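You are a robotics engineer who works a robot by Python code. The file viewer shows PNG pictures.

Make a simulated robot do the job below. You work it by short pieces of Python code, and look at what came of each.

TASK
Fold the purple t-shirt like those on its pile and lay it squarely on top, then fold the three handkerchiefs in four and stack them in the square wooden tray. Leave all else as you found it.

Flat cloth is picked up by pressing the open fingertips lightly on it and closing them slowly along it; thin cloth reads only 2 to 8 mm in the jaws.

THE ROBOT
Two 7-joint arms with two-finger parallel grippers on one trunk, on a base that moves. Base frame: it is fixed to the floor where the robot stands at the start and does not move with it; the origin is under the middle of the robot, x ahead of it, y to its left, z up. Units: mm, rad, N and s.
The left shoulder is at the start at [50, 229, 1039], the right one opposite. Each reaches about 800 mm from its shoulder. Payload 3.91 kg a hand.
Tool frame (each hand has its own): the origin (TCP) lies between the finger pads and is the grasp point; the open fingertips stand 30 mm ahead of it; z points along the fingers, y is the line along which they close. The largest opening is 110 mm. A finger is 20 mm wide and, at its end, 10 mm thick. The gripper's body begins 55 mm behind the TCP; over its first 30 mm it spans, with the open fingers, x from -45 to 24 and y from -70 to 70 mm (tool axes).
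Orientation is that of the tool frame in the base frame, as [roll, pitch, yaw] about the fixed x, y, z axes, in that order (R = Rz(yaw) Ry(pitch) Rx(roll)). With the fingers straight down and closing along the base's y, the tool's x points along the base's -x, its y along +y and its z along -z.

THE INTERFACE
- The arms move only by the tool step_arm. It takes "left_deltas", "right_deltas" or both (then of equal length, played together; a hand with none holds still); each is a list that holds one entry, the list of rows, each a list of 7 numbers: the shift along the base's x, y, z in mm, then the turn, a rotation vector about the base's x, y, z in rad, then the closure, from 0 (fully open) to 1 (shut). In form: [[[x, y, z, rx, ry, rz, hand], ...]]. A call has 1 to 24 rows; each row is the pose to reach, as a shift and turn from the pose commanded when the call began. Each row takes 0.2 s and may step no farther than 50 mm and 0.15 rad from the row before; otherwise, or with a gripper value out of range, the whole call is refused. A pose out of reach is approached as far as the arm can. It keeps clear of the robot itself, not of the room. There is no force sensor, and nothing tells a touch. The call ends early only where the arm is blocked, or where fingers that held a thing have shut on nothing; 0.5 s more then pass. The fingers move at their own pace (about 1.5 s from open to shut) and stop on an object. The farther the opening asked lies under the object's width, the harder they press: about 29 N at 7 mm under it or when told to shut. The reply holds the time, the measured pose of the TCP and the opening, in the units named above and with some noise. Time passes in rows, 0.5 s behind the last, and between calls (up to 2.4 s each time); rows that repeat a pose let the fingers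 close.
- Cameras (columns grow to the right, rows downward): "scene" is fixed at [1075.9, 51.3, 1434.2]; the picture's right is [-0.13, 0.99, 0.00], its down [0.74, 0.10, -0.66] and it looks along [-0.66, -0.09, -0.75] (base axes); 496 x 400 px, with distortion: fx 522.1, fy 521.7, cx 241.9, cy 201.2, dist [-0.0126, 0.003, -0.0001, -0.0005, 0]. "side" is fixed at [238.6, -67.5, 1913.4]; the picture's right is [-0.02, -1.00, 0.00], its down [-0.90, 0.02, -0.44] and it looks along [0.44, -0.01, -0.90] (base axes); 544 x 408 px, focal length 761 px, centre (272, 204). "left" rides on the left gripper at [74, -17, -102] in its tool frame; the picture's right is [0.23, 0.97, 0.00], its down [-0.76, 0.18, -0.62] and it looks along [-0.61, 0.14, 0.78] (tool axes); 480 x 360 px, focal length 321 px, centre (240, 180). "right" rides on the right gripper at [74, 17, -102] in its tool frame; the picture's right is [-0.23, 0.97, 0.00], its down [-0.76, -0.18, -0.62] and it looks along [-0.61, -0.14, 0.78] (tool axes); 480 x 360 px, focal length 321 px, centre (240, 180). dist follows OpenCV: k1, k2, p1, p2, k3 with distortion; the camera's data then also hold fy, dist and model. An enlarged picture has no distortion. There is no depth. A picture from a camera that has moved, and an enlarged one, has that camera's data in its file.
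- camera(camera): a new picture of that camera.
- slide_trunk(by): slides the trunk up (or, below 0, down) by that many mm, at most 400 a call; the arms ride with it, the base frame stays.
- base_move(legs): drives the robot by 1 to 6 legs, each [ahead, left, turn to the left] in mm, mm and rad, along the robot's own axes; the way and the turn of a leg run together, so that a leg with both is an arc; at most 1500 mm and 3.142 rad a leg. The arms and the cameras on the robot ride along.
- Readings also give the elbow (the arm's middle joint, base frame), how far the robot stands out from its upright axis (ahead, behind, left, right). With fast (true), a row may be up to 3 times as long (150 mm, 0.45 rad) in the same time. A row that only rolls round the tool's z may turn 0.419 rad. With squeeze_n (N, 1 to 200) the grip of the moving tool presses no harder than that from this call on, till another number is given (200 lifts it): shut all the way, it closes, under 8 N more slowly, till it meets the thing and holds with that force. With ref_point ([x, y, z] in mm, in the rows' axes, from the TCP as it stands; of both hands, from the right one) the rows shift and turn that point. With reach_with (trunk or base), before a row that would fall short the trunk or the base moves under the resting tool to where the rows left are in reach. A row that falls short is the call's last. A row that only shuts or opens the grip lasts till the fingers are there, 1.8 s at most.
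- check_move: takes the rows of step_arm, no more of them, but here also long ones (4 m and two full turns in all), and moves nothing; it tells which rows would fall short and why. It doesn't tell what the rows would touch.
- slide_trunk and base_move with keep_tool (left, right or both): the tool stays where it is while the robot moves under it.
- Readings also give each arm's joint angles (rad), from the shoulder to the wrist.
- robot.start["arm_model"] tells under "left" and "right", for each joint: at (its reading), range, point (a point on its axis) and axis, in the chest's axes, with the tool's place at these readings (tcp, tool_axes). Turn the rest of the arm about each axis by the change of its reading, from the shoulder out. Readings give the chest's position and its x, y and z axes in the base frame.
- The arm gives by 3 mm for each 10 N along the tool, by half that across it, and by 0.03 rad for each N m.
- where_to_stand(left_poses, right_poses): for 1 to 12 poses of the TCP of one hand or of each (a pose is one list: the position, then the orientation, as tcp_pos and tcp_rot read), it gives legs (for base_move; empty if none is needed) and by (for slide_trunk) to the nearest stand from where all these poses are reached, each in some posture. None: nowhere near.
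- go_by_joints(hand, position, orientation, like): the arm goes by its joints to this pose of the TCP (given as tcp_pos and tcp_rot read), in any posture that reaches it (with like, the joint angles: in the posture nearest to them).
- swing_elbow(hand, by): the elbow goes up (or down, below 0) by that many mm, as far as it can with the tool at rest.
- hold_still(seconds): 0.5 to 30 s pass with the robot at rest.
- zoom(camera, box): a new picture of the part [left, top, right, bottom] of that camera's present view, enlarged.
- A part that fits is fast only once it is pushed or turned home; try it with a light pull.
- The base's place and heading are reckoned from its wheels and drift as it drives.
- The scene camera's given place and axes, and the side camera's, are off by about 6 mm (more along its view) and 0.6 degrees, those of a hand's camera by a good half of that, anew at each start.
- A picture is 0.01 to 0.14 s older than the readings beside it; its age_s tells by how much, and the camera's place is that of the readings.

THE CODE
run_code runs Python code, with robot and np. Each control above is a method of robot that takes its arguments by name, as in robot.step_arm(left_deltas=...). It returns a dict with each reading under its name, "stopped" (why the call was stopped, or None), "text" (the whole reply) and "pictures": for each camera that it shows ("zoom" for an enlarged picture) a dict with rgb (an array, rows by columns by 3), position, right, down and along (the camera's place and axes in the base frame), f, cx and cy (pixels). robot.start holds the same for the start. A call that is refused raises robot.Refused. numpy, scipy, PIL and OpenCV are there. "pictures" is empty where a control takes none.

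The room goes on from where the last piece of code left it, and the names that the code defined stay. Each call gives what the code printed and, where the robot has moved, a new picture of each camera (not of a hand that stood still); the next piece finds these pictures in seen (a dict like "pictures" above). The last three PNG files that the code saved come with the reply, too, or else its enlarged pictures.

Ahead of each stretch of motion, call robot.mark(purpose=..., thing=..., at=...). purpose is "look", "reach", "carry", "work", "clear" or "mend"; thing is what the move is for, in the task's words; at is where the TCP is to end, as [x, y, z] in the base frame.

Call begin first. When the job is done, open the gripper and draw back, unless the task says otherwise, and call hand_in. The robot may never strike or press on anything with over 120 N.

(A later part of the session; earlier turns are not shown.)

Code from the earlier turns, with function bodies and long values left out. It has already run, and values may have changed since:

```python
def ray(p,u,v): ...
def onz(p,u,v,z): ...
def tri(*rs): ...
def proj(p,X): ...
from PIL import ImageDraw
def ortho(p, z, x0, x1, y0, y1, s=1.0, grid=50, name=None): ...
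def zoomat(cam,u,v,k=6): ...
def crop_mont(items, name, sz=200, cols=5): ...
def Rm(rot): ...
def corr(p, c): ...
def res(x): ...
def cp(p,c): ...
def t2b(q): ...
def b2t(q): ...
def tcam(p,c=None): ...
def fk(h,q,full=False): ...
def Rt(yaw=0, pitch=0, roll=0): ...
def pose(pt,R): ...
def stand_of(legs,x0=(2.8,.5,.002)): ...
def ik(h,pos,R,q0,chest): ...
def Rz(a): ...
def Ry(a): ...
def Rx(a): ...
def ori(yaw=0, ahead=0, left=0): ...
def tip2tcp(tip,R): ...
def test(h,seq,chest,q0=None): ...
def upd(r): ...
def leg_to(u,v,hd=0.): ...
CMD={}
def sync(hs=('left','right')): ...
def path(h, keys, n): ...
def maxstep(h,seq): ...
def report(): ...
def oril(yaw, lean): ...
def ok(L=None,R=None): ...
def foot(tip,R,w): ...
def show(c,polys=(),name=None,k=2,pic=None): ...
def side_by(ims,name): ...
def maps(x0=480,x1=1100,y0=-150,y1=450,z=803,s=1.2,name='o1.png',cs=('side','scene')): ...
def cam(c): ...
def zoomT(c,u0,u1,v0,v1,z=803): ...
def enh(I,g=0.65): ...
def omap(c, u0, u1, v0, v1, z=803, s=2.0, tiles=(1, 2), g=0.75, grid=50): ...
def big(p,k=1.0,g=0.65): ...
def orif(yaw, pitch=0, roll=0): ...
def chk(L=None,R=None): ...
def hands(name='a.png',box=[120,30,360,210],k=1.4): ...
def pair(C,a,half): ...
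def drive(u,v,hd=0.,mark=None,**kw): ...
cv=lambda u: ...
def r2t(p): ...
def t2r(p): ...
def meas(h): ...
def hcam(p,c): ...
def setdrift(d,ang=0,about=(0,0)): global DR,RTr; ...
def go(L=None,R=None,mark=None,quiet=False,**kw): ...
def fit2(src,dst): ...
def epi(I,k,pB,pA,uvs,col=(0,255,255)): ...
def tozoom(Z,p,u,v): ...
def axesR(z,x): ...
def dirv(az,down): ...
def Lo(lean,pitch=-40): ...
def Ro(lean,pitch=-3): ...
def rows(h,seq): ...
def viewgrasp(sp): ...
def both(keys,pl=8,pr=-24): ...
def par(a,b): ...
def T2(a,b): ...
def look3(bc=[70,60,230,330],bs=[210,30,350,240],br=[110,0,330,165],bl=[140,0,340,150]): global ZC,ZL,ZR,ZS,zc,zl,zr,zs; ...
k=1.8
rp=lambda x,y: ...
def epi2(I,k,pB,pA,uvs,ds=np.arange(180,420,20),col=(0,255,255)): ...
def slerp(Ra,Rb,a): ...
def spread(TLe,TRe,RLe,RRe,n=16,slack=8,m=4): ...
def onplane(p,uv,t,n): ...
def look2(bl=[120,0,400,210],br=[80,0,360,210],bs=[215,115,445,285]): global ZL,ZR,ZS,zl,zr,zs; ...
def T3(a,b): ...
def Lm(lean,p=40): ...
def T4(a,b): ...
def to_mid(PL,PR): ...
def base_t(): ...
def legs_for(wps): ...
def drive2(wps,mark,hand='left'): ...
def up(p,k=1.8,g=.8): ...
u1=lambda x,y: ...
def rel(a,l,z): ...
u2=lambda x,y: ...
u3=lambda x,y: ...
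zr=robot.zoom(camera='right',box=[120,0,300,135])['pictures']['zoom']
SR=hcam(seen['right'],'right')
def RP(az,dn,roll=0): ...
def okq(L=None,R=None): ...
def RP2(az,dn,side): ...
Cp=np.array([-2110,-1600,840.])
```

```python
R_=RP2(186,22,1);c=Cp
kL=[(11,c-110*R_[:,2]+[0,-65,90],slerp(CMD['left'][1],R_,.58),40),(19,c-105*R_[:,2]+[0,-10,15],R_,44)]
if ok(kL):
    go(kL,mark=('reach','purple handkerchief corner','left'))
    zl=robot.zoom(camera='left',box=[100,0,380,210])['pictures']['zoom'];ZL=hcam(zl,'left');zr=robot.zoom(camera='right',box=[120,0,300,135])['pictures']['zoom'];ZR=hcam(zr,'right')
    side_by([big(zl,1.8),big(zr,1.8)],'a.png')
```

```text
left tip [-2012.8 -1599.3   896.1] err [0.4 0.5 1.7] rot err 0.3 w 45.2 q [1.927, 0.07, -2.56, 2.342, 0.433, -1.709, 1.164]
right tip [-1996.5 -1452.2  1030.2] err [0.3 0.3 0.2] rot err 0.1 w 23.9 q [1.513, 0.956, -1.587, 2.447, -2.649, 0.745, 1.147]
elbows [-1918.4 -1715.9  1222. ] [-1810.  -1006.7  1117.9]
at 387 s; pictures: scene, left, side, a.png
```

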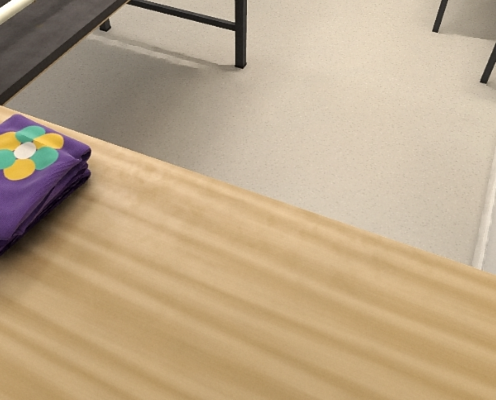

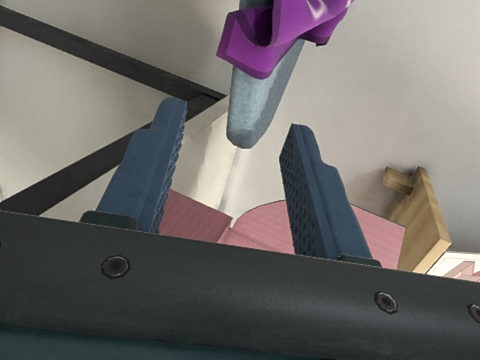

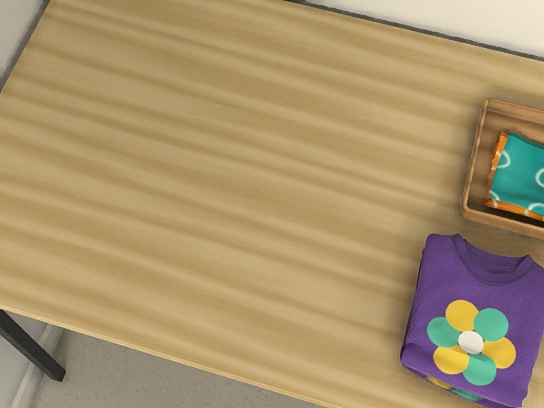

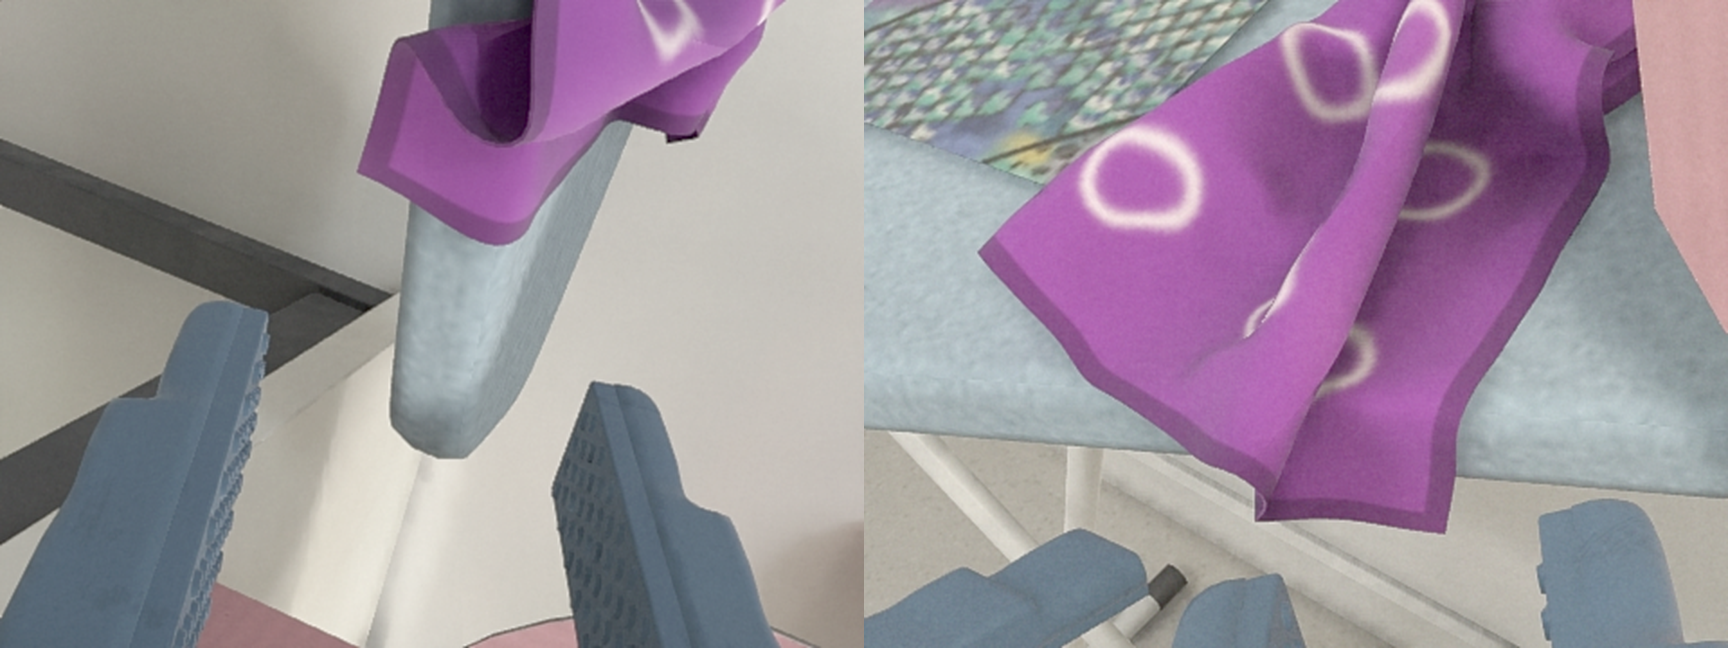

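```python
t,R_=CMD['left'][:2]
def T5(a,b,nm=''):
    X,e=tri(ray(ZL,a[0]/k,a[1]/k),ray(ZR,*rp(*b)));print(nm,X.round(1),e,'tool',((X-t)@R_).round(1));return X
Kc=T5((358,173),(1446,533),'corner');Kk=T5((520,238),(1463,405),'E1 kink');K2=T5((394,41),(1256,520),'E2 fold');K3=T5((505,145),(1268,500),'ridge')
K4=T5((615,120),(1608,165),'E1 far')
T5((590,383),(1080,529),'upper finger');print('expected',[10,22.6,0])
Xs=[t+R_@[a,b,0] for a,b in((10,22.6),(-10,22.6),(10,32.6),(-10,32.6))];print(proj(ZR,np.array(Xs))*k+[864,0],proj(ZL,np.array(Xs))*k)
print(R_.round(2))
```

```text
corner [-2108.7 -1603.4   841.3] [1.8, 1.8] tool [ -6.4 -13.4 108.3]
E1 kink [-2121.6 -1599.    879.5] [2.5, 2.5] tool [-12.1  26.7 105.5]
E2 fold [-2075.7 -1637.    856.8] [0.0, 0.0] tool [ 30.5 -10.1  75.3]
ridge [-2074.3 -1623.9   879.5] [4.4, 4.4] tool [17.5 10.  64.2]
E1 far [-2206.7 -1621.2   879.5] [2.1, 2.1] tool [  1.   59.2 186.1]
upper finger [-2023.8 -1609.7   919.4] [2.1, 2.1] tool [ 8.7 27.6  1.4]
expected [10, 22.6, 0]
[[1079.2  559.3]
 [1146.1  592. ]
 [1072.4  517.9]
 [1140.5  550.2]] [[575.6 367.8]
 [535.  480.4]
 [641.4 381.7]
 [596.  492.2]]
[[ 0.1 -0.4 -0.9]
 [-1.  -0.  -0.1]
 [ 0.   0.9 -0.4]]
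at 387 s; pictures: none, as the robot has not moved
```

```python
def scoop(az,dn,w=56):
    R_=RP2(az,dn,1);z_,y_,x_=R_[:,2],R_[:,1],R_[:,0];out=dirv(az+180,0)
    def at(c,w,gap=0): return c+13*z_+5*x_+(w/2-gap)*y_
    pts=[at(Kc,w,8)-40*z_,at(Kc,w,8),at(Kc+[0,0,2.5],w)]
    for dr in(52,30): pts.append(at(np.array([Kk[0],Kc[1],Kk[2]])+38*np.cos(np.radians(dr))*out-[0,0,38*np.sin(np.radians(dr))],w))
    return R_,pts
for az,dn in((188,5),(188,10),(188,15),(190,20)):
    R_,pts=scoop(az,dn);kL=[(n,p,R_,56) for n,p in zip((4,7,9,11,13),pts)];print(az,dn,okq(kL),np.round(pts).tolist())
```

```text
188 5 ok [[-2083.0, -1605.0, 864.0], [-2123.0, -1610.0, 860.0], [-2123.0, -1611.0, 871.0], [-2113.0, -1607.0, 876.0], [-2104.0, -1606.0, 887.0]]
188 10 ok [[-2085.0, -1605.0, 866.0], [-2124.0, -1611.0, 859.0], [-2125.0, -1611.0, 869.0], [-2115.0, -1608.0, 875.0], [-2106.0, -1606.0, 886.0]]
188 15 ok [[-2087.0, -1605.0, 868.0], [-2126.0, -1611.0, 857.0], [-2128.0, -1611.0, 868.0], [-2117.0, -1608.0, 873.0], [-2108.0, -1607.0, 884.0]]
190 20 ok [[-2090.0, -1605.0, 869.0], [-2127.0, -1612.0, 856.0], [-2129.0, -1612.0, 866.0], [-2119.0, -1608.0, 871.0], [-2110.0, -1606.0, 882.0]]
at 387 s; pictures: scene, side
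```

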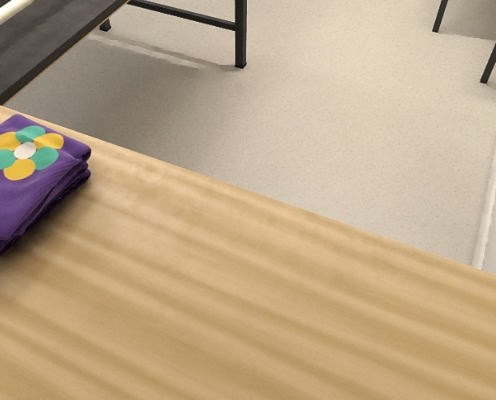

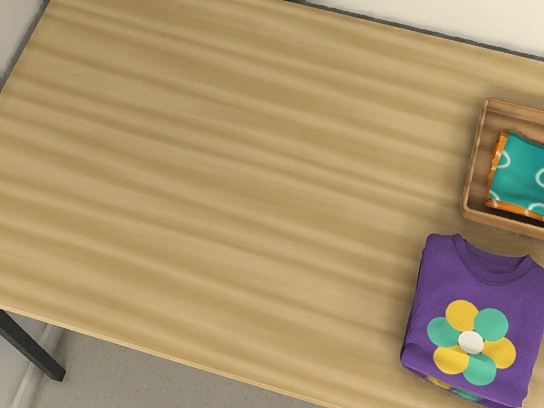

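```python
Kc_=Kc.copy();Kc=Kc+[0,2.5,0]
for az,dn in((186,-14),(186,-6),(186,3)):
    R_,pts=scoop(az,dn);kL=[(n,p,R_,56) for n,p in zip((6,9,11,13,15),pts)];s=okq(kL);print(az,dn,s,np.round(pts).tolist())
    if s=='ok': break
kL=kL[:2]
if ok(kL):
    go(kL,mark=('reach','purple handkerchief corner','left'))
    zl=robot.zoom(camera='left',box=[100,30,380,240])['pictures']['zoom'];ZL=hcam(zl,'left');zr=robot.zoom(camera='right',box=[150,30,310,150])['pictures']['zoom'];ZR=hcam(zr,'right')
    side_by([big(zl,1.8),big(zr,1.8)],'a.png')
```

```text
186 -14 ok [[-2077.0, -1603.0, 854.0], [-2116.0, -1607.0, 864.0], [-2114.0, -1607.0, 874.0], [-2104.0, -1604.0, 880.0], [-2094.0, -1603.0, 891.0]]
left tip [-2116.1 -1606.1   865.8] err [-0.1  0.6  1.9] rot err 0.2 w 56.7 q [1.199, 0.391, -2.213, 1.658, -0.646, -1.82, 0.665]
right tip [-1996.4 -1452.2  1030.1] err [0.4 0.3 0.1] rot err 0.1 w 23.9 q [1.511, 0.956, -1.588, 2.447, -2.653, 0.745, 1.147]
elbows [-1891.3 -1809.1  1012.1] [-1810.  -1006.7  1117.9]
at 390 s; pictures: scene, left, side, a.png
```

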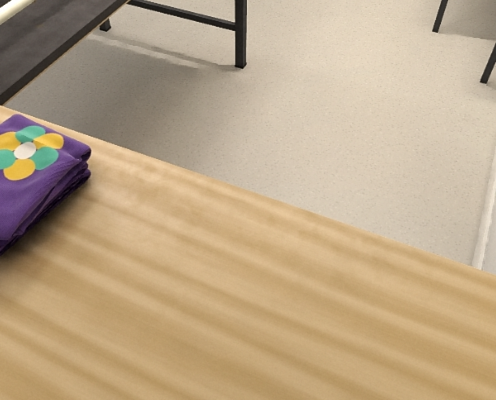

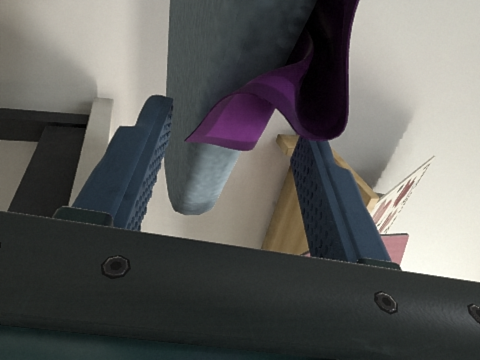

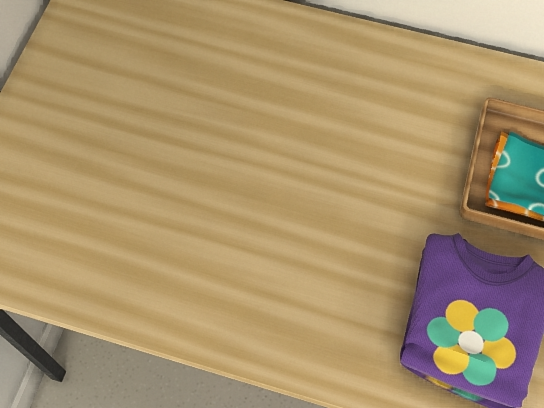

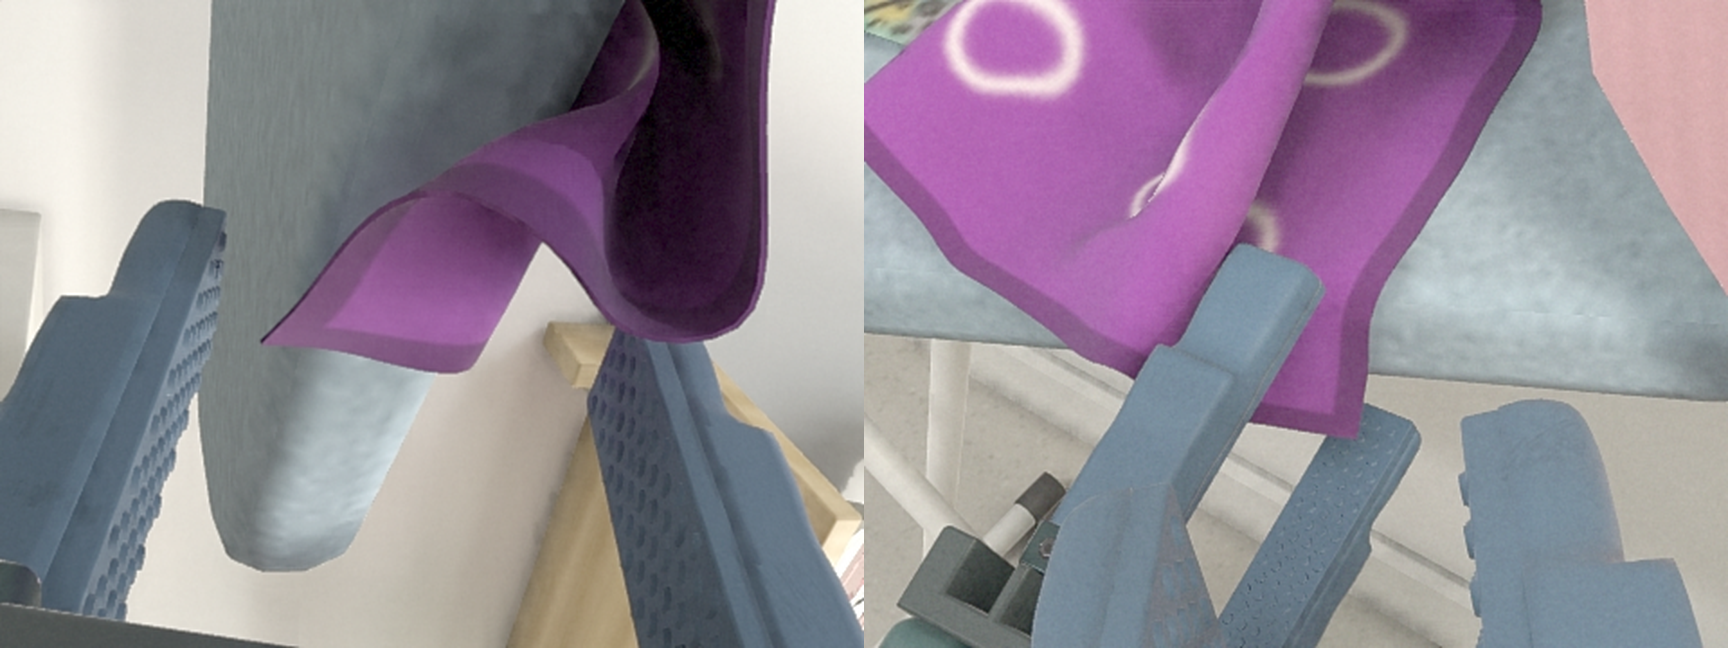

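```python
t,R_=meas('left')
K1=T5((261,343),(1357,438),'corner');Kk1=T5((470,371),(1375,300),'kink');T5((224,209),(1368,404),'lower finger (10,-28,0)');T5((198,395),(1415,424),'lower finger (-10,-28,0)')
print(tri(ray(ZL,261/k,343/k),(Kc_+0,np.array([0,0,1.]))))
```

```text
corner [-2107.8 -1602.7   841.5] [1.3, 1.3] tool [ -2.5 -21.5 -14.2]
kink [-2118.9 -1595.7   877.8] [0.5, 0.5] tool [-10.7  11.2   4.6]
lower finger (10,-28,0) [-2121.3 -1614.1   835.5] [3.1, 3.1] tool [  7.5 -30.8  -1.4]
lower finger (-10,-28,0) [-2117.8 -1591.6   837.6] [2.6, 2.6] tool [-14.5 -27.5  -6.5]
(array([-2108.7, -1603.4,   842.4]), [0.1, 0.1])
at 390 s; pictures: none, as the robot has not moved
```

```python
R_=CMD['left'][1];z_,y_,x_=R_[:,2],R_[:,1],R_[:,0];out=dirv(8,0);err=t-CMD['left'][0]
hinge=np.array([-2119,-1603.5,878.]);rad=36.5
def hp(dr,w): return hinge+rad*np.cos(np.radians(dr))*out-[0,0,rad*np.sin(np.radians(dr))]+14*z_+(w/2)*y_+2*x_-err
kL=[(n,hp(dr,w),None,w) for n,dr,w in((2,68,56),(4,52,54),(6,36,40),(8,24,22),(10,17,4))]+[(11,None,None,0),(12,None,None,0)]
print(np.round([a[1]-CMD['left'][0] for a in kL[:5]]))
if ok(kL):
    go(kL,mark=('work','purple handkerchief: take the corner','left'))
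    zl=robot.zoom(camera='left',box=[130,30,350,195])['pictures']['zoom'];zr=robot.zoom(camera='right',box=[150,30,310,150])['pictures']['zoom']
    side_by([big(zl,1.8),big(zr,1.8)],'a.png')
```

```text
[[ 4.  2.  9.]
 [13.  3. 13.]
 [18.  4. 14.]
 [19.  4. 11.]
 [19.  4.  7.]]
left tip [-2096.2 -1602.2   871.8] err [0.9 0.4 1.1] rot err 0.1 w 0.0 q [1.031, 0.485, -1.995, 1.728, -0.846, -1.758, 0.49]
right tip [-1996.4 -1452.2  1030.2] err [0.4 0.4 0.2] rot err 0.1 w 23.9 q [1.513, 0.956, -1.587, 2.447, -2.649, 0.745, 1.147]
elbows [-1861.8 -1834.1   977. ] [-1810.  -1006.7  1117.9]
at 392 s; pictures: scene, left, side, a.png
```

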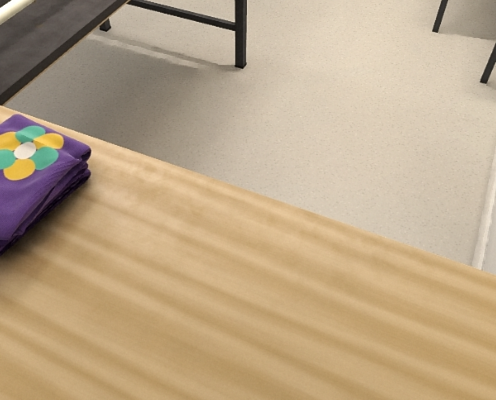

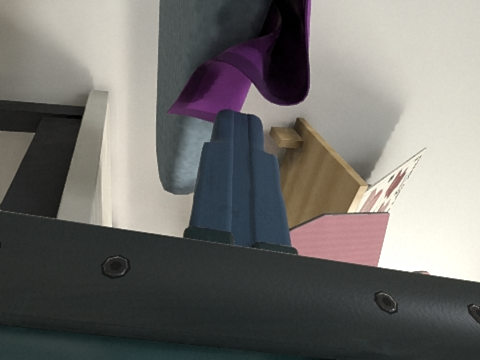

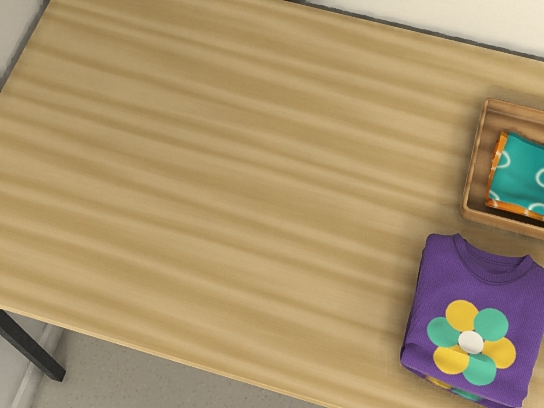

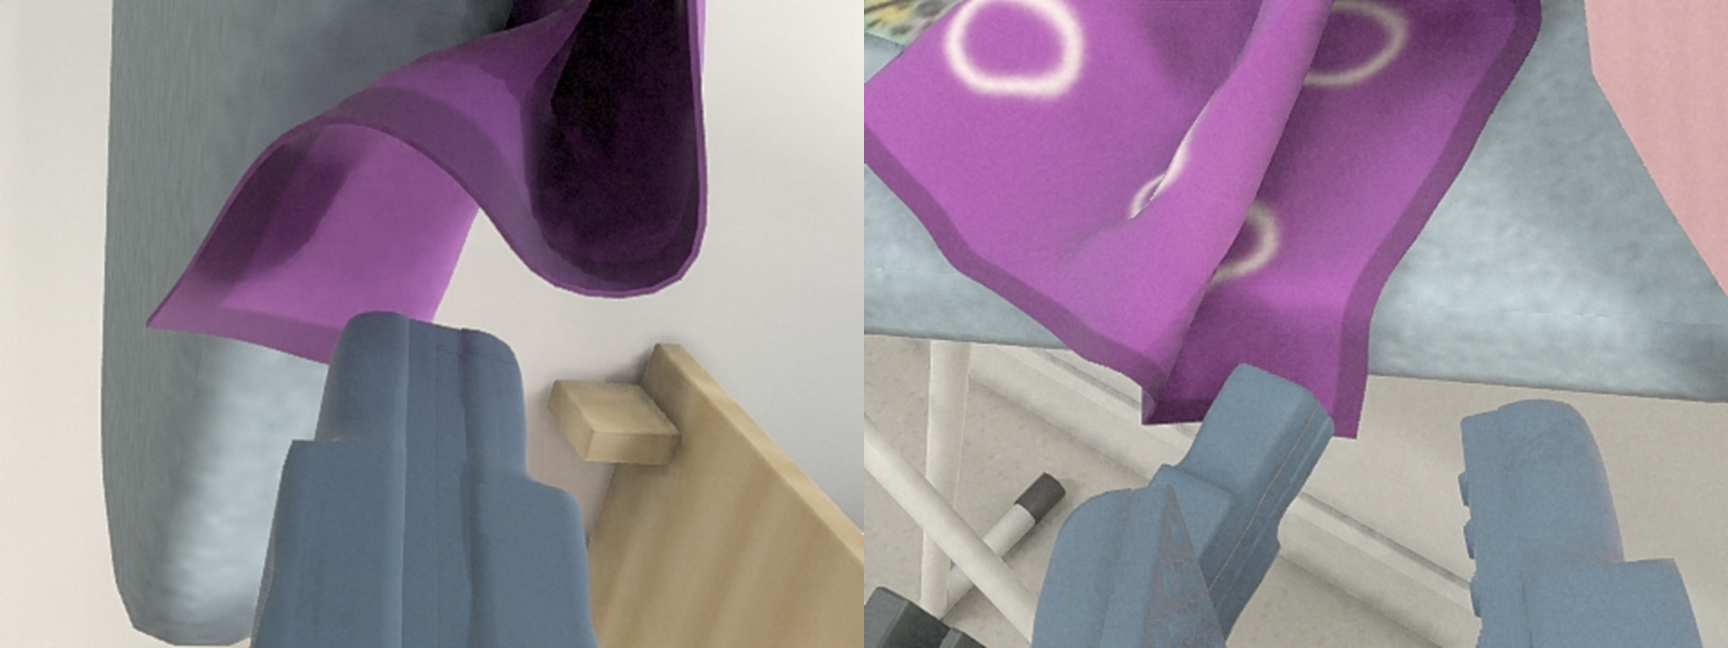

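```python
ZL=hcam(zl,'left');ZR=hcam(zr,'right');t,R_=meas('left')
K1=T5((146,325),(1357,438),'corner')
for z in(848,853,858): print(z,[onz(ZR,*rp(*p),z).round(1).tolist() for p in((1000,345),(1375,376),(1600,393))])
for p in((110,20),(102,400)):
    o,d=ray(ZL,p[0]/k,p[1]/k);print('underside',[(o+d*s).round().tolist() for s in(150,180,210,240)])
for dn in(-25,-32,-40):
    Rn=RP2(188,dn,1);print(dn,okq([(6,(-2075,-1598,850),Rn,44),(9,(-2103,-1600,860),None,None),(12,(-2098,-1603,880),None,None)]))
```

```text
corner [-2107.7 -1602.4   841.7] [1.1, 1.1] tool [ -1.  -32.    3.8]
848 [[-2078.0, -1697.1, 848.0], [-2120.2, -1605.1, 848.0], [-2143.0, -1556.3, 848.0]]
853 [[-2075.7, -1691.7, 853.0], [-2117.2, -1601.2, 853.0], [-2139.7, -1553.3, 853.0]]
858 [[-2073.5, -1686.2, 858.0], [-2114.3, -1597.3, 858.0], [-2136.4, -1550.2, 858.0]]
underside [[-2118.0, -1633.0, 837.0], [-2147.0, -1627.0, 839.0], [-2177.0, -1622.0, 842.0], [-2206.0, -1616.0, 844.0]]
underside [[-2105.0, -1595.0, 838.0], [-2132.0, -1582.0, 840.0], [-2159.0, -1568.0, 843.0], [-2186.0, -1555.0, 845.0]]
-25 ok
-32 ok
-40 ok
at 392 s; pictures: scene, side
```

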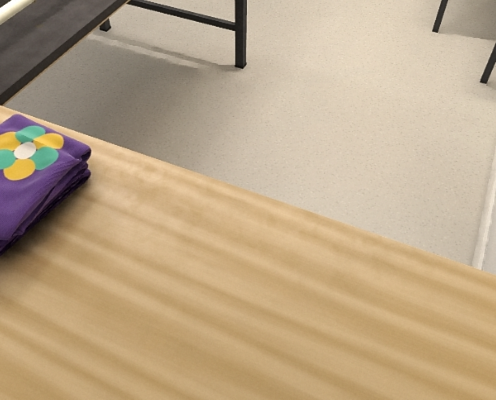

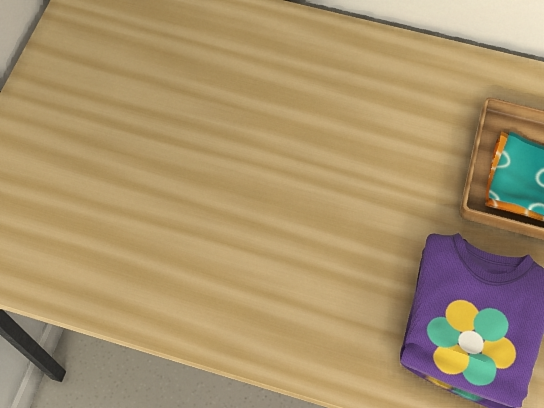

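```python
Rn=RP2(188,-25,1);z_,y_,x_=Rn[:,2],Rn[:,1],Rn[:,0];w=44;err=np.array([0.3,0.5,1.5])
hp=lambda u,v,z,w: np.array([u,v,z])+w/2*y_-err
kL=[(3,hp(-2088,-1605,832,30),None,30),(5,hp(-2097,-1609,828,w),Rn,w),(7,hp(-2111,-1610,834,w),None,w),(11,hp(-2111,-1610,864,w),None,w)]
kL[0]=(3,np.array([-2084,-1604,852.]),slerp(CMD['left'][1],Rn,.6),32)
if ok(kL):
    go(kL,mark=('mend','purple handkerchief corner','left'))
    zl=robot.zoom(camera='left',box=[130,30,350,195])['pictures']['zoom'];zr=robot.zoom(camera='right',box=[150,30,310,150])['pictures']['zoom']
    side_by([big(zl,1.8),big(zr,1.8)],'a.png')
```

```text
left tip [-2100.  -1607.8   883.3] err [2.1 1.4 0.9] rot err 0.5 w 44.2 q [0.873, 0.48, -1.815, 1.583, -1.117, -1.719, 0.466]
right tip [-1996.  -1452.   1030.5] err [0.8 0.5 0.5] rot err 0.1 w 23.9 q [1.511, 0.956, -1.588, 2.447, -2.653, 0.745, 1.147]
elbows [-1837.1 -1832.3   943.8] [-1810.  -1006.7  1117.9]
at 395 s; pictures: scene, left, side, a.png
```

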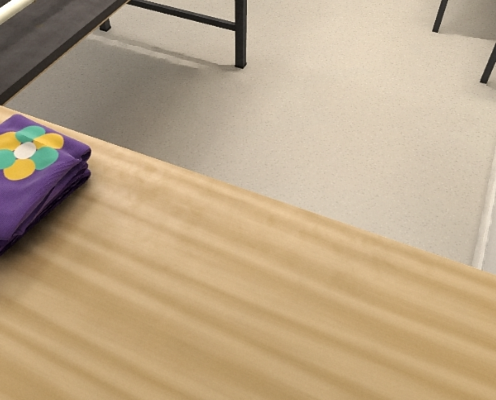

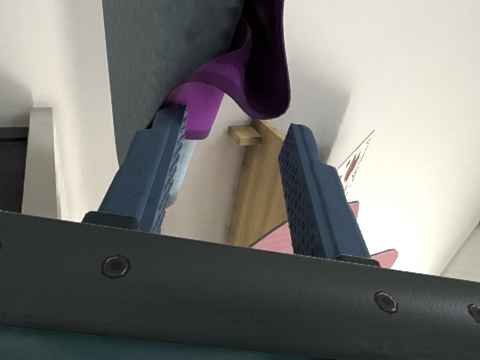

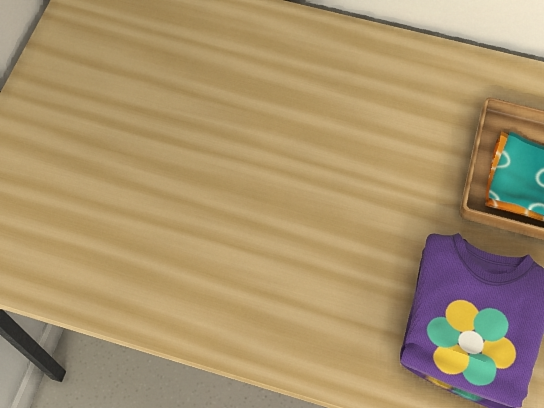

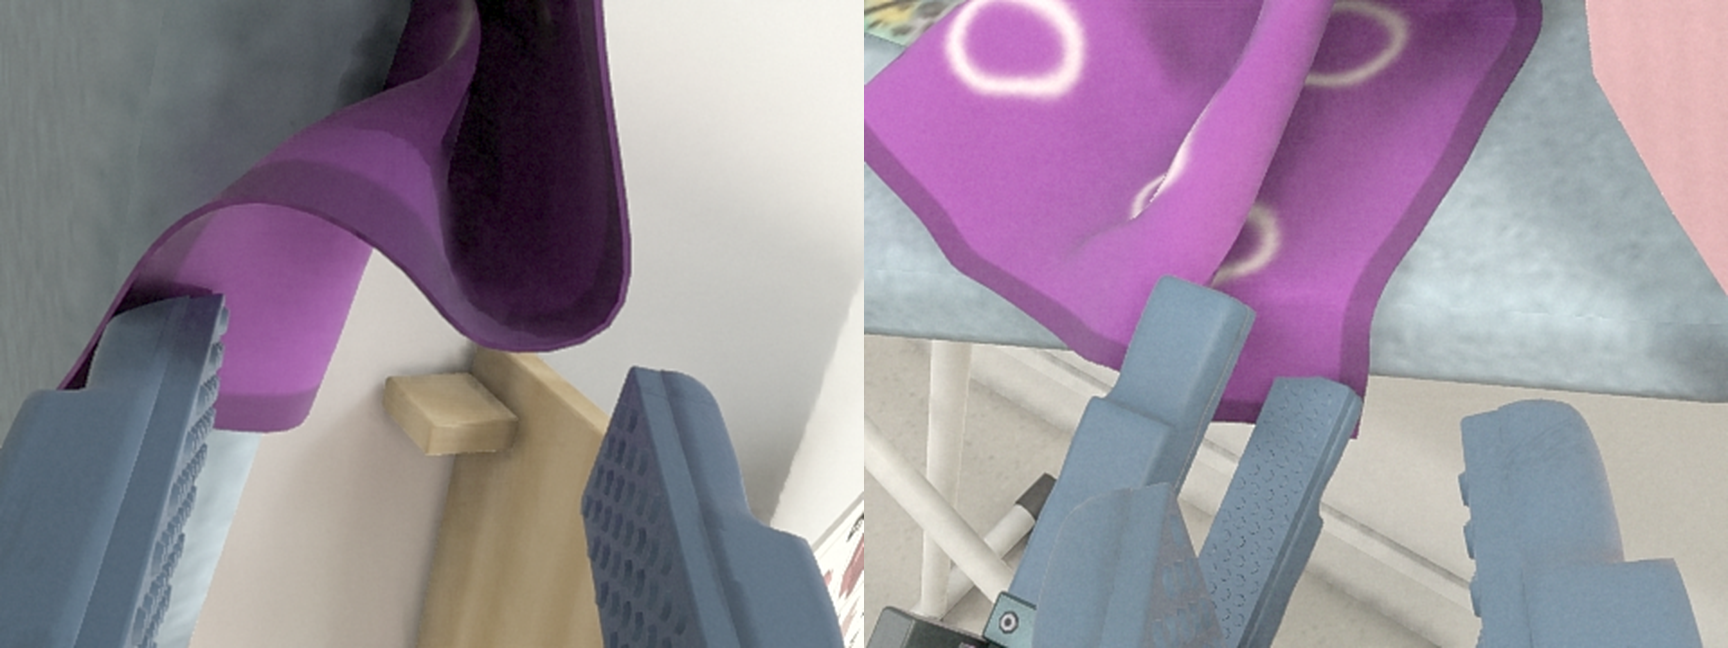

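```python
ZL=hcam(zl,'left');ZR=hcam(zr,'right');t,R_=meas('left')
def ovl(p,P,kk):
    I=big(p,kk,.6);d=ImageDraw.Draw(I)
    for pl in foot(t,R_,44.2): d.line([tuple(a*kk) for a in proj(P,np.array(pl))],fill=(255,255,0))
    for X in(K1,Kk1,K2):
        q=proj(P,X)[0]*kk;d.ellipse([q[0]-4,q[1]-4,q[0]+4,q[1]+4],outline=(0,255,255))
    return I
a=robot.zoom(camera='left',box=[120,50,280,170])['pictures']['zoom'];b=robot.zoom(camera='right',box=[185,65,265,125])['pictures']['zoom']
side_by([ovl(a,hcam(a,'left'),1.9),ovl(b,hcam(b,'right'),1.9)],'a.png')
print('corner in tool',(K1-t)@R_,'kink',(Kk1-t)@R_,'fold',(K2-t)@R_)
```

```text
corner in tool [ -6.5 -40.7 -11. ] kink [-14.6 -12.1  13.2] fold [ 32.3 -15.9 -29.3]
at 395 s; pictures: a.png
```

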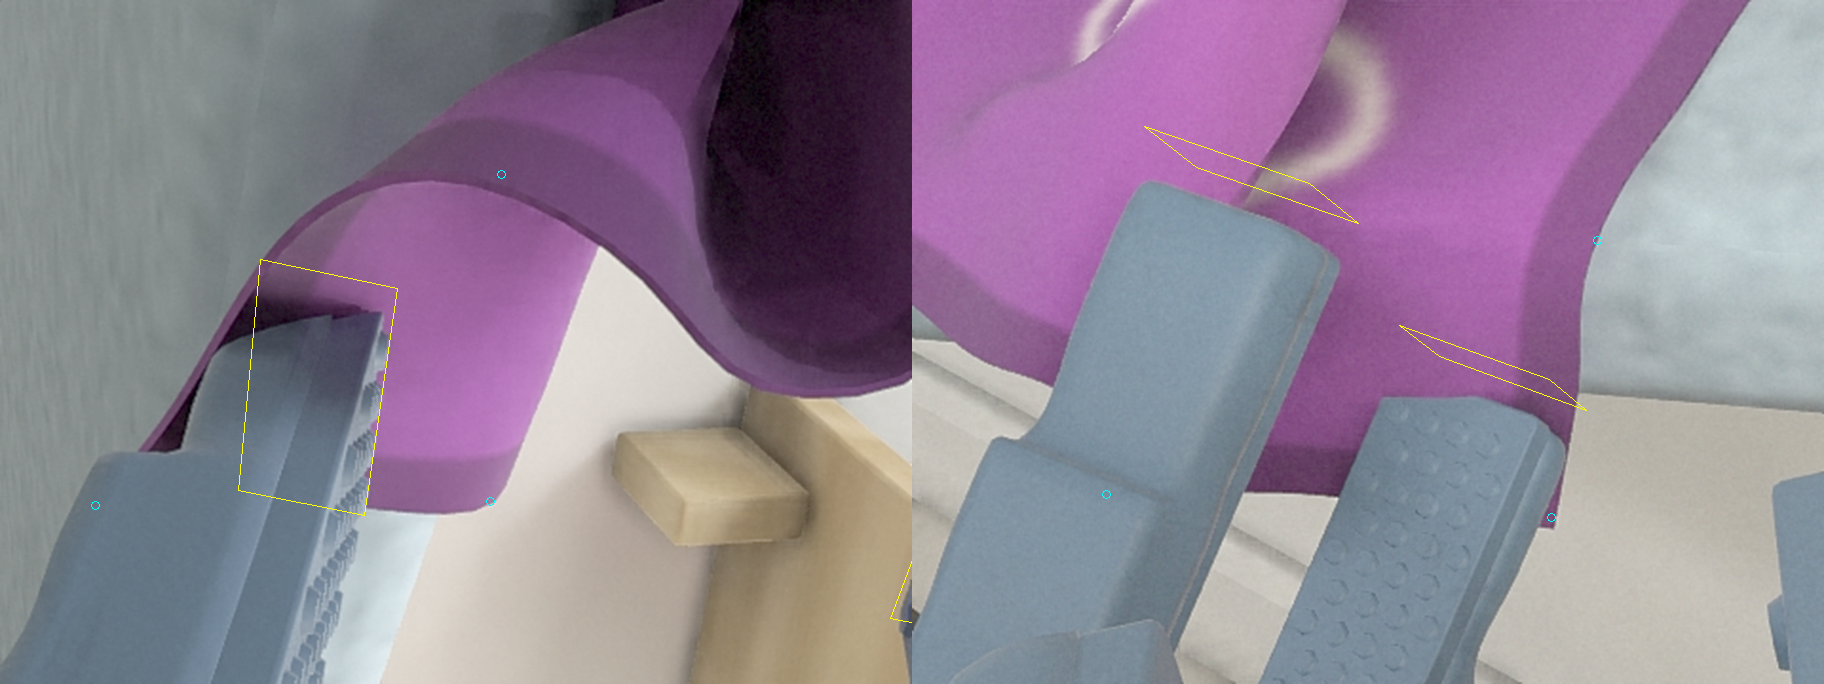

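```python
t0,R_=CMD['left'][:2]
tg=t0+R_@np.array([20,6,-8.])
kL=[(2,t0+R_@np.array([4,3,-9.]),None,46),(4,tg,None,46),(9,None,None,0),(10,None,None,0)]
if ok(kL):
    go(kL,mark=('mend','purple handkerchief: take the hem','left'))
    zl=robot.zoom(camera='left',box=[130,30,350,195])['pictures']['zoom'];zr=robot.zoom(camera='right',box=[130,30,290,150])['pictures']['zoom']
    side_by([big(zl,1.8),big(zr,1.8)],'a.png')
```

```text
left tip [-2089.2 -1626.9   886.2] err [0.4 0.8 1.7] rot err 0.2 w 0.0 q [0.864, 0.546, -1.822, 1.644, -1.145, -1.731, 0.469]
right tip [-1996.3 -1452.1  1030.1] err [0.4 0.5 0.1] rot err 0.1 w 23.9 q [1.511, 0.956, -1.588, 2.447, -2.653, 0.745, 1.147]
elbows [-1828.8 -1850.5   947.1] [-1810.  -1006.7  1117.9]
at 398 s; pictures: scene, left, side, a.png
```

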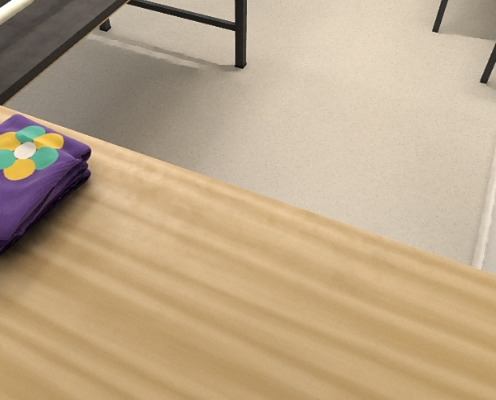

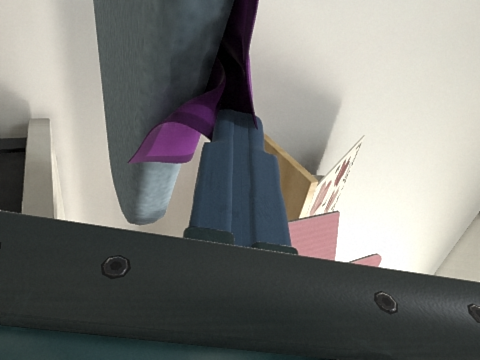

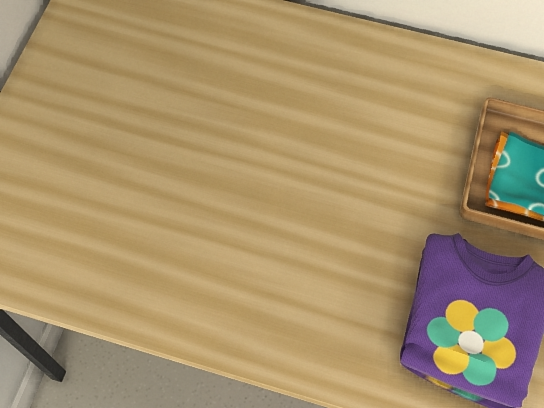

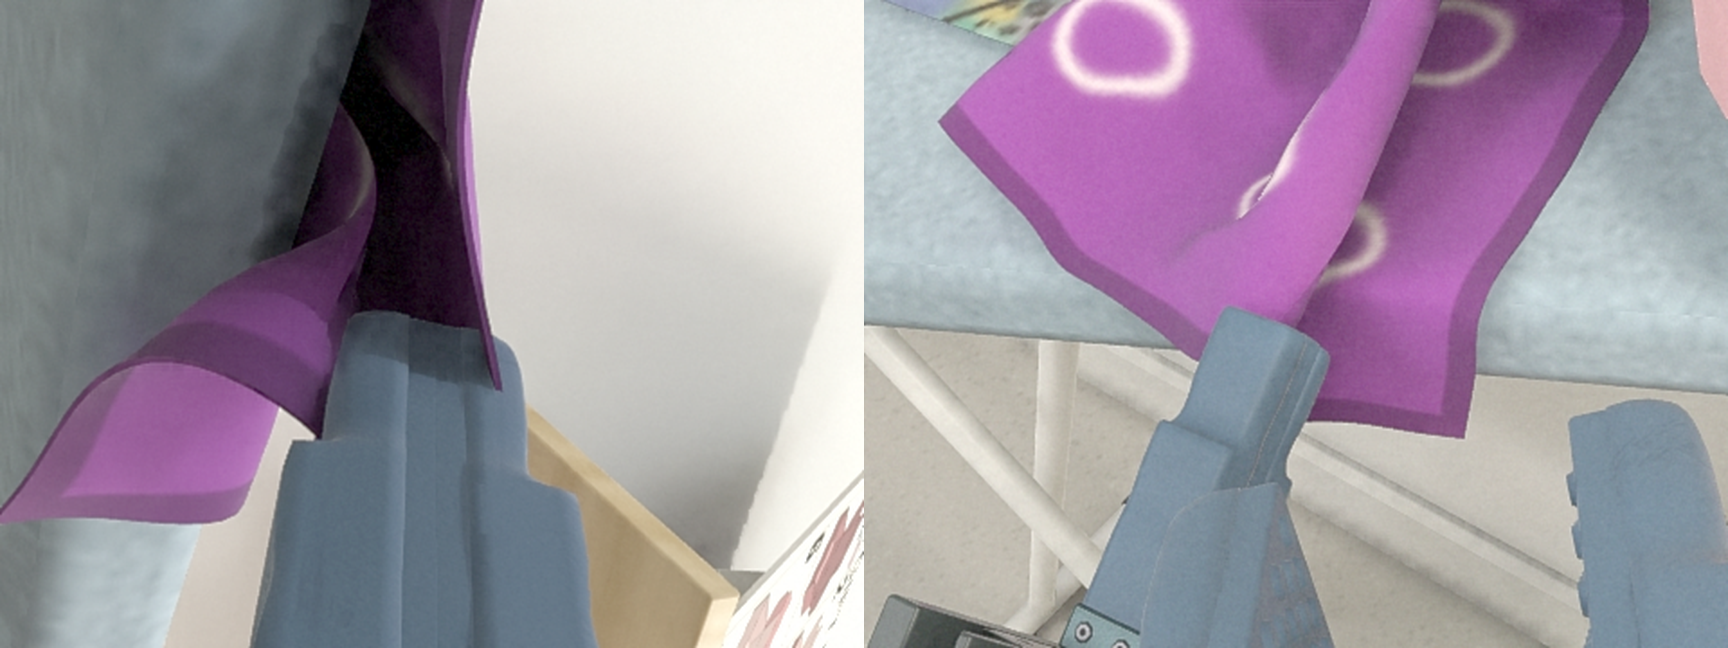

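```python
pr_=cam('right');SR=hcam(pr_,'right')
for z in(880,900,915): print(z,[onz(SR,*p,z).round().tolist() for p in((178,37),(215,55),(228,25),(236,5),(144,53))])
Rn=Ry(8)@orif(180-70,0)
kL=[(2,None,None,30),(6,(-2030,-1630,930),slerp(CMD['left'][1],Rn,.3),50),(15,(-2130,-1660,985),Rn,60)]
print(okq(kL+[(19,(-2155,-1665,882),None,None)]),Rn[:,2])
```

```text
880 [[-2140.0, -1739.0, 880.0], [-2139.0, -1664.0, 880.0], [-2191.0, -1689.0, 880.0], [-2229.0, -1708.0, 880.0], [-2092.0, -1762.0, 880.0]]
900 [[-2125.0, -1712.0, 900.0], [-2124.0, -1642.0, 900.0], [-2172.0, -1665.0, 900.0], [-2207.0, -1683.0, 900.0], [-2081.0, -1733.0, 900.0]]
915 [[-2114.0, -1691.0, 915.0], [-2113.0, -1626.0, 915.0], [-2159.0, -1648.0, 915.0], [-2192.0, -1664.0, 915.0], [-2073.0, -1711.0, 915.0]]
ok [-0.1  0.  -1. ]
at 398 s; pictures: scene, side
```

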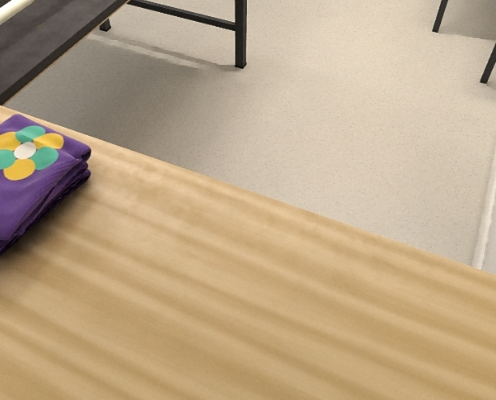

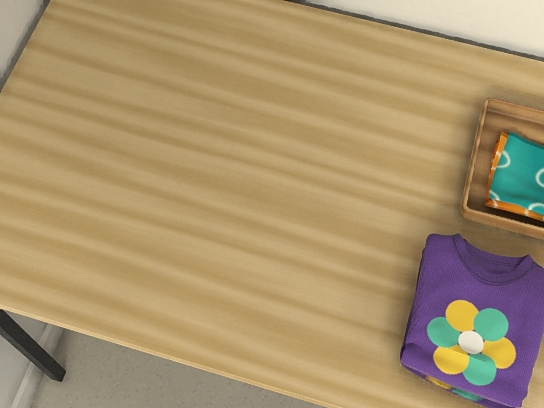

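```python
Rn=orif(190,10)
kL=[(2,None,None,30),(7,(-2030,-1635,935),slerp(CMD['left'][1],Rn,.3),50),(19,(-2135,-1655,960),Rn,60)]
if ok(kL+[(22,(-2150,-1655,882),None,None)]):
    go(kL,mark=('mend','purple handkerchief: pinch from above','left'))
    pl_=cam('left');pr_=cam('right');side_by([big(pl_,1.8),big(pr_,1.8)],'a.png')
```

```text
NOT OK {'left': (np.float64(34.6), 0.136)} left hand would fall short: row 16, 17, 18, 19, 20, 21, 22 (row 16: the arm would meet the robot's body; short by 12.0 mm and 0.105 rad; another posture of the arm reaches the last pose; with reach_with the robot looks for a place from which the rows are in reach)
at 398 s; pictures: scene, side
```

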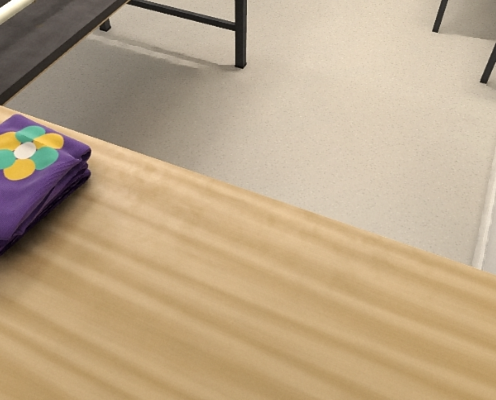

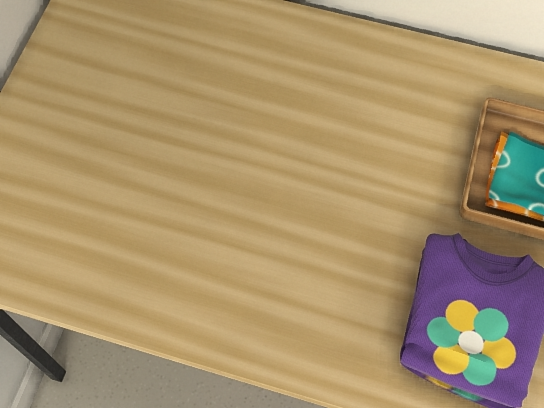

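```python
for ymid,yend in((100,190),(110,170),(90,160),(110,150)):
    Rm_=Ry(20)@orif(ymid,8);Rn=Ry(8)@orif(yend,4)
    kL=[(2,None,None,30),(6,(-2035,-1640,930),slerp(CMD['left'][1],Rm_,.35),50),(14,(-2095,-1670,975),Rm_,60),(14+int(abs(yend-ymid)/8)+1,(-2138,-1655,950),Rn,60)]
    s=okq(kL+[(kL[-1][0]+3,(-2150,-1655,882),None,None)]);print(ymid,yend,s)
```

```text
100 190 ok
110 170 ok
90 160 ok
110 150 ok
at 398 s; pictures: scene, side
```

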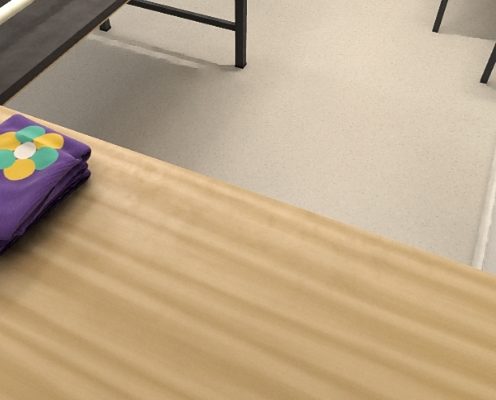

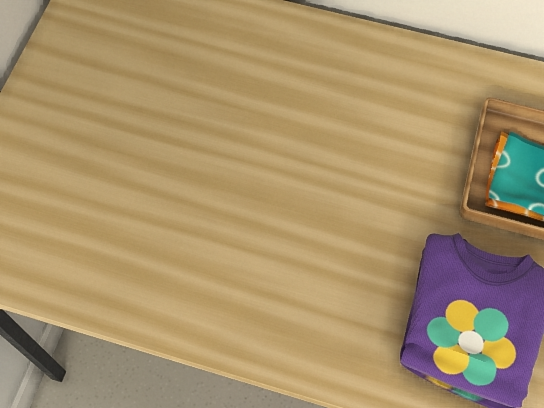

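```python
Rm_=Ry(20)@orif(110,8);Rn=orif(170,8)
kL=[(2,None,None,30),(6,(-2035,-1640,930),slerp(CMD['left'][1],Rm_,.33),50),(14,(-2095,-1670,975),Rm_,60),(22,(-2138,-1655,950),Rn,60)]
if ok(kL):
    go(kL,mark=('mend','purple handkerchief: pinch from above','left'))
    pl_=cam('left');pr_=cam('right');side_by([big(pl_,1.8),big(pr_,1.8)],'a.png')
```

```text
left tip [-2138.1 -1655.3   951.3] err [-0.1 -0.3  1.3] rot err 0.3 w 61.1 q [1.339, 0.538, -1.073, 1.41, 1.216, -1.789, 0.588]
right tip [-1996.3 -1452.1  1030.1] err [0.5 0.5 0.1] rot err 0.1 w 23.9 q [1.508, 0.956, -1.588, 2.447, -2.656, 0.745, 1.148]
elbows [-1893.6 -1849.1  1076.9] [-1810.  -1006.7  1117.9]
at 405 s; pictures: scene, left, side, a.png
```

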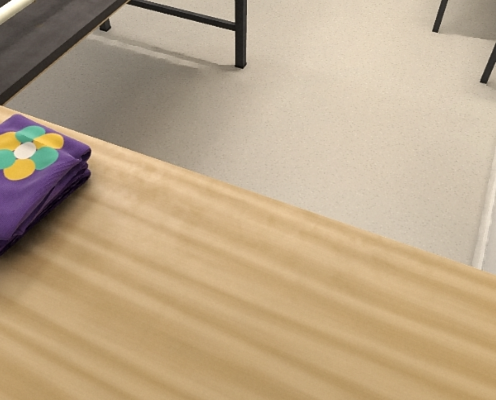

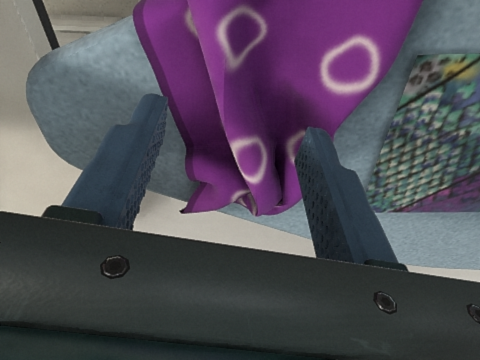

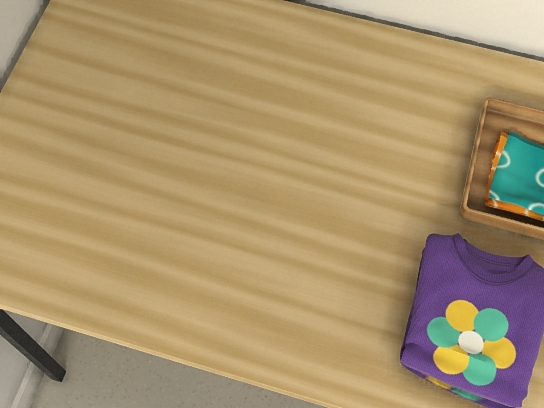

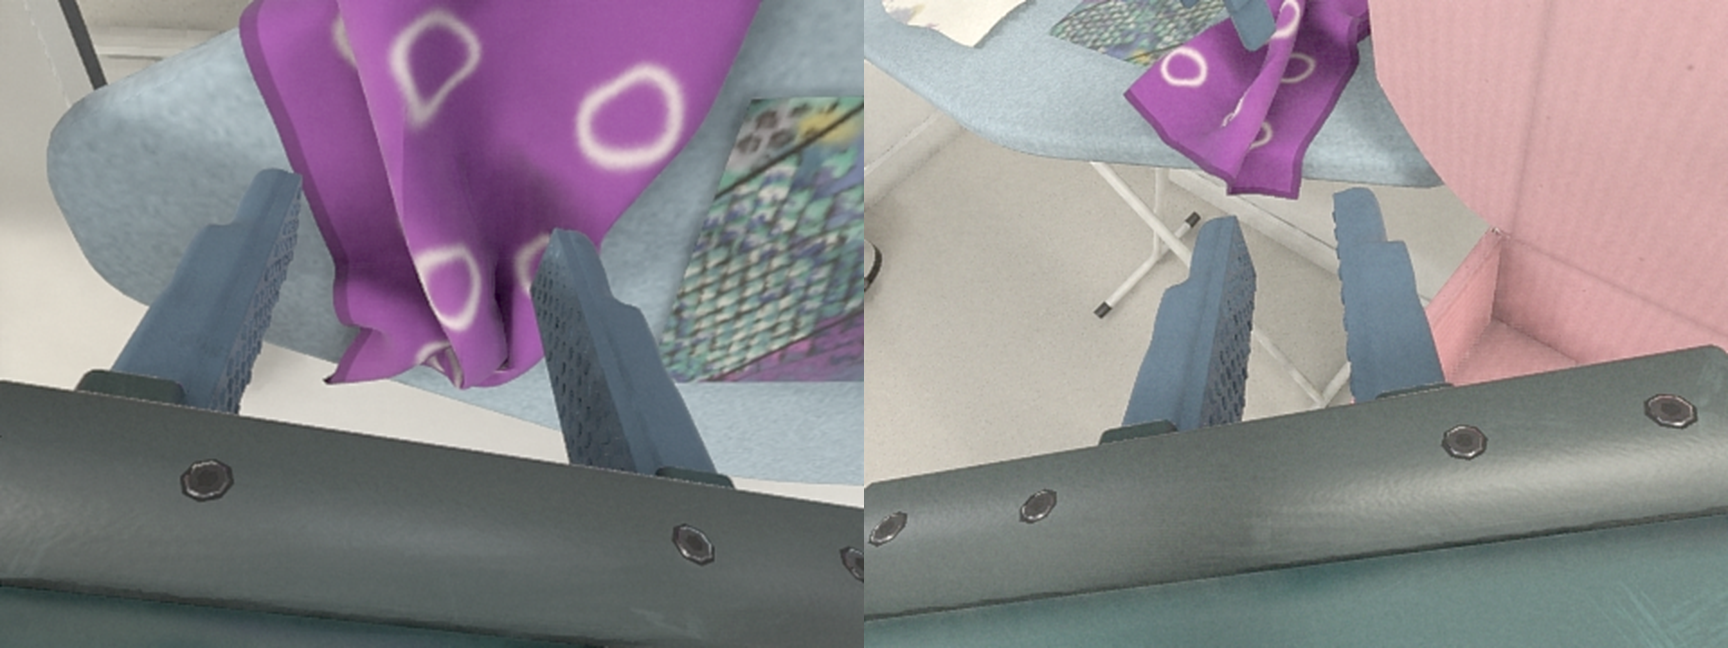

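```python
kL=[(3,(-2158,-1655,895),None,60),(5,(-2160,-1655,878),None,60),(10,None,None,12),(12,(-2160,-1655,880),None,0),(13,None,None,0)]
if ok(kL):
    go(kL,mark=('mend','purple handkerchief: pinch from above','left'))
    pl_=cam('left');zr=robot.zoom(camera='right',box=[120,0,300,135])['pictures']['zoom'];side_by([big(pl_,1.8),big(zr,1.8)],'a.png')
```

```text
left tip [-2160.  -1655.    881.7] err [-0.   0.   1.7] rot err 0.3 w 0.0 q [1.26, 0.497, -1.136, 1.283, 1.157, -1.637, 0.52]
right tip [-1996.1 -1452.1  1030.3] err [0.7 0.5 0.3] rot err 0.1 w 23.9 q [1.513, 0.956, -1.588, 2.447, -2.651, 0.745, 1.147]
elbows [-1893.3 -1837.4  1051.9] [-1810.  -1006.7  1117.9]
at 409 s; pictures: scene, left, side, a.png
```

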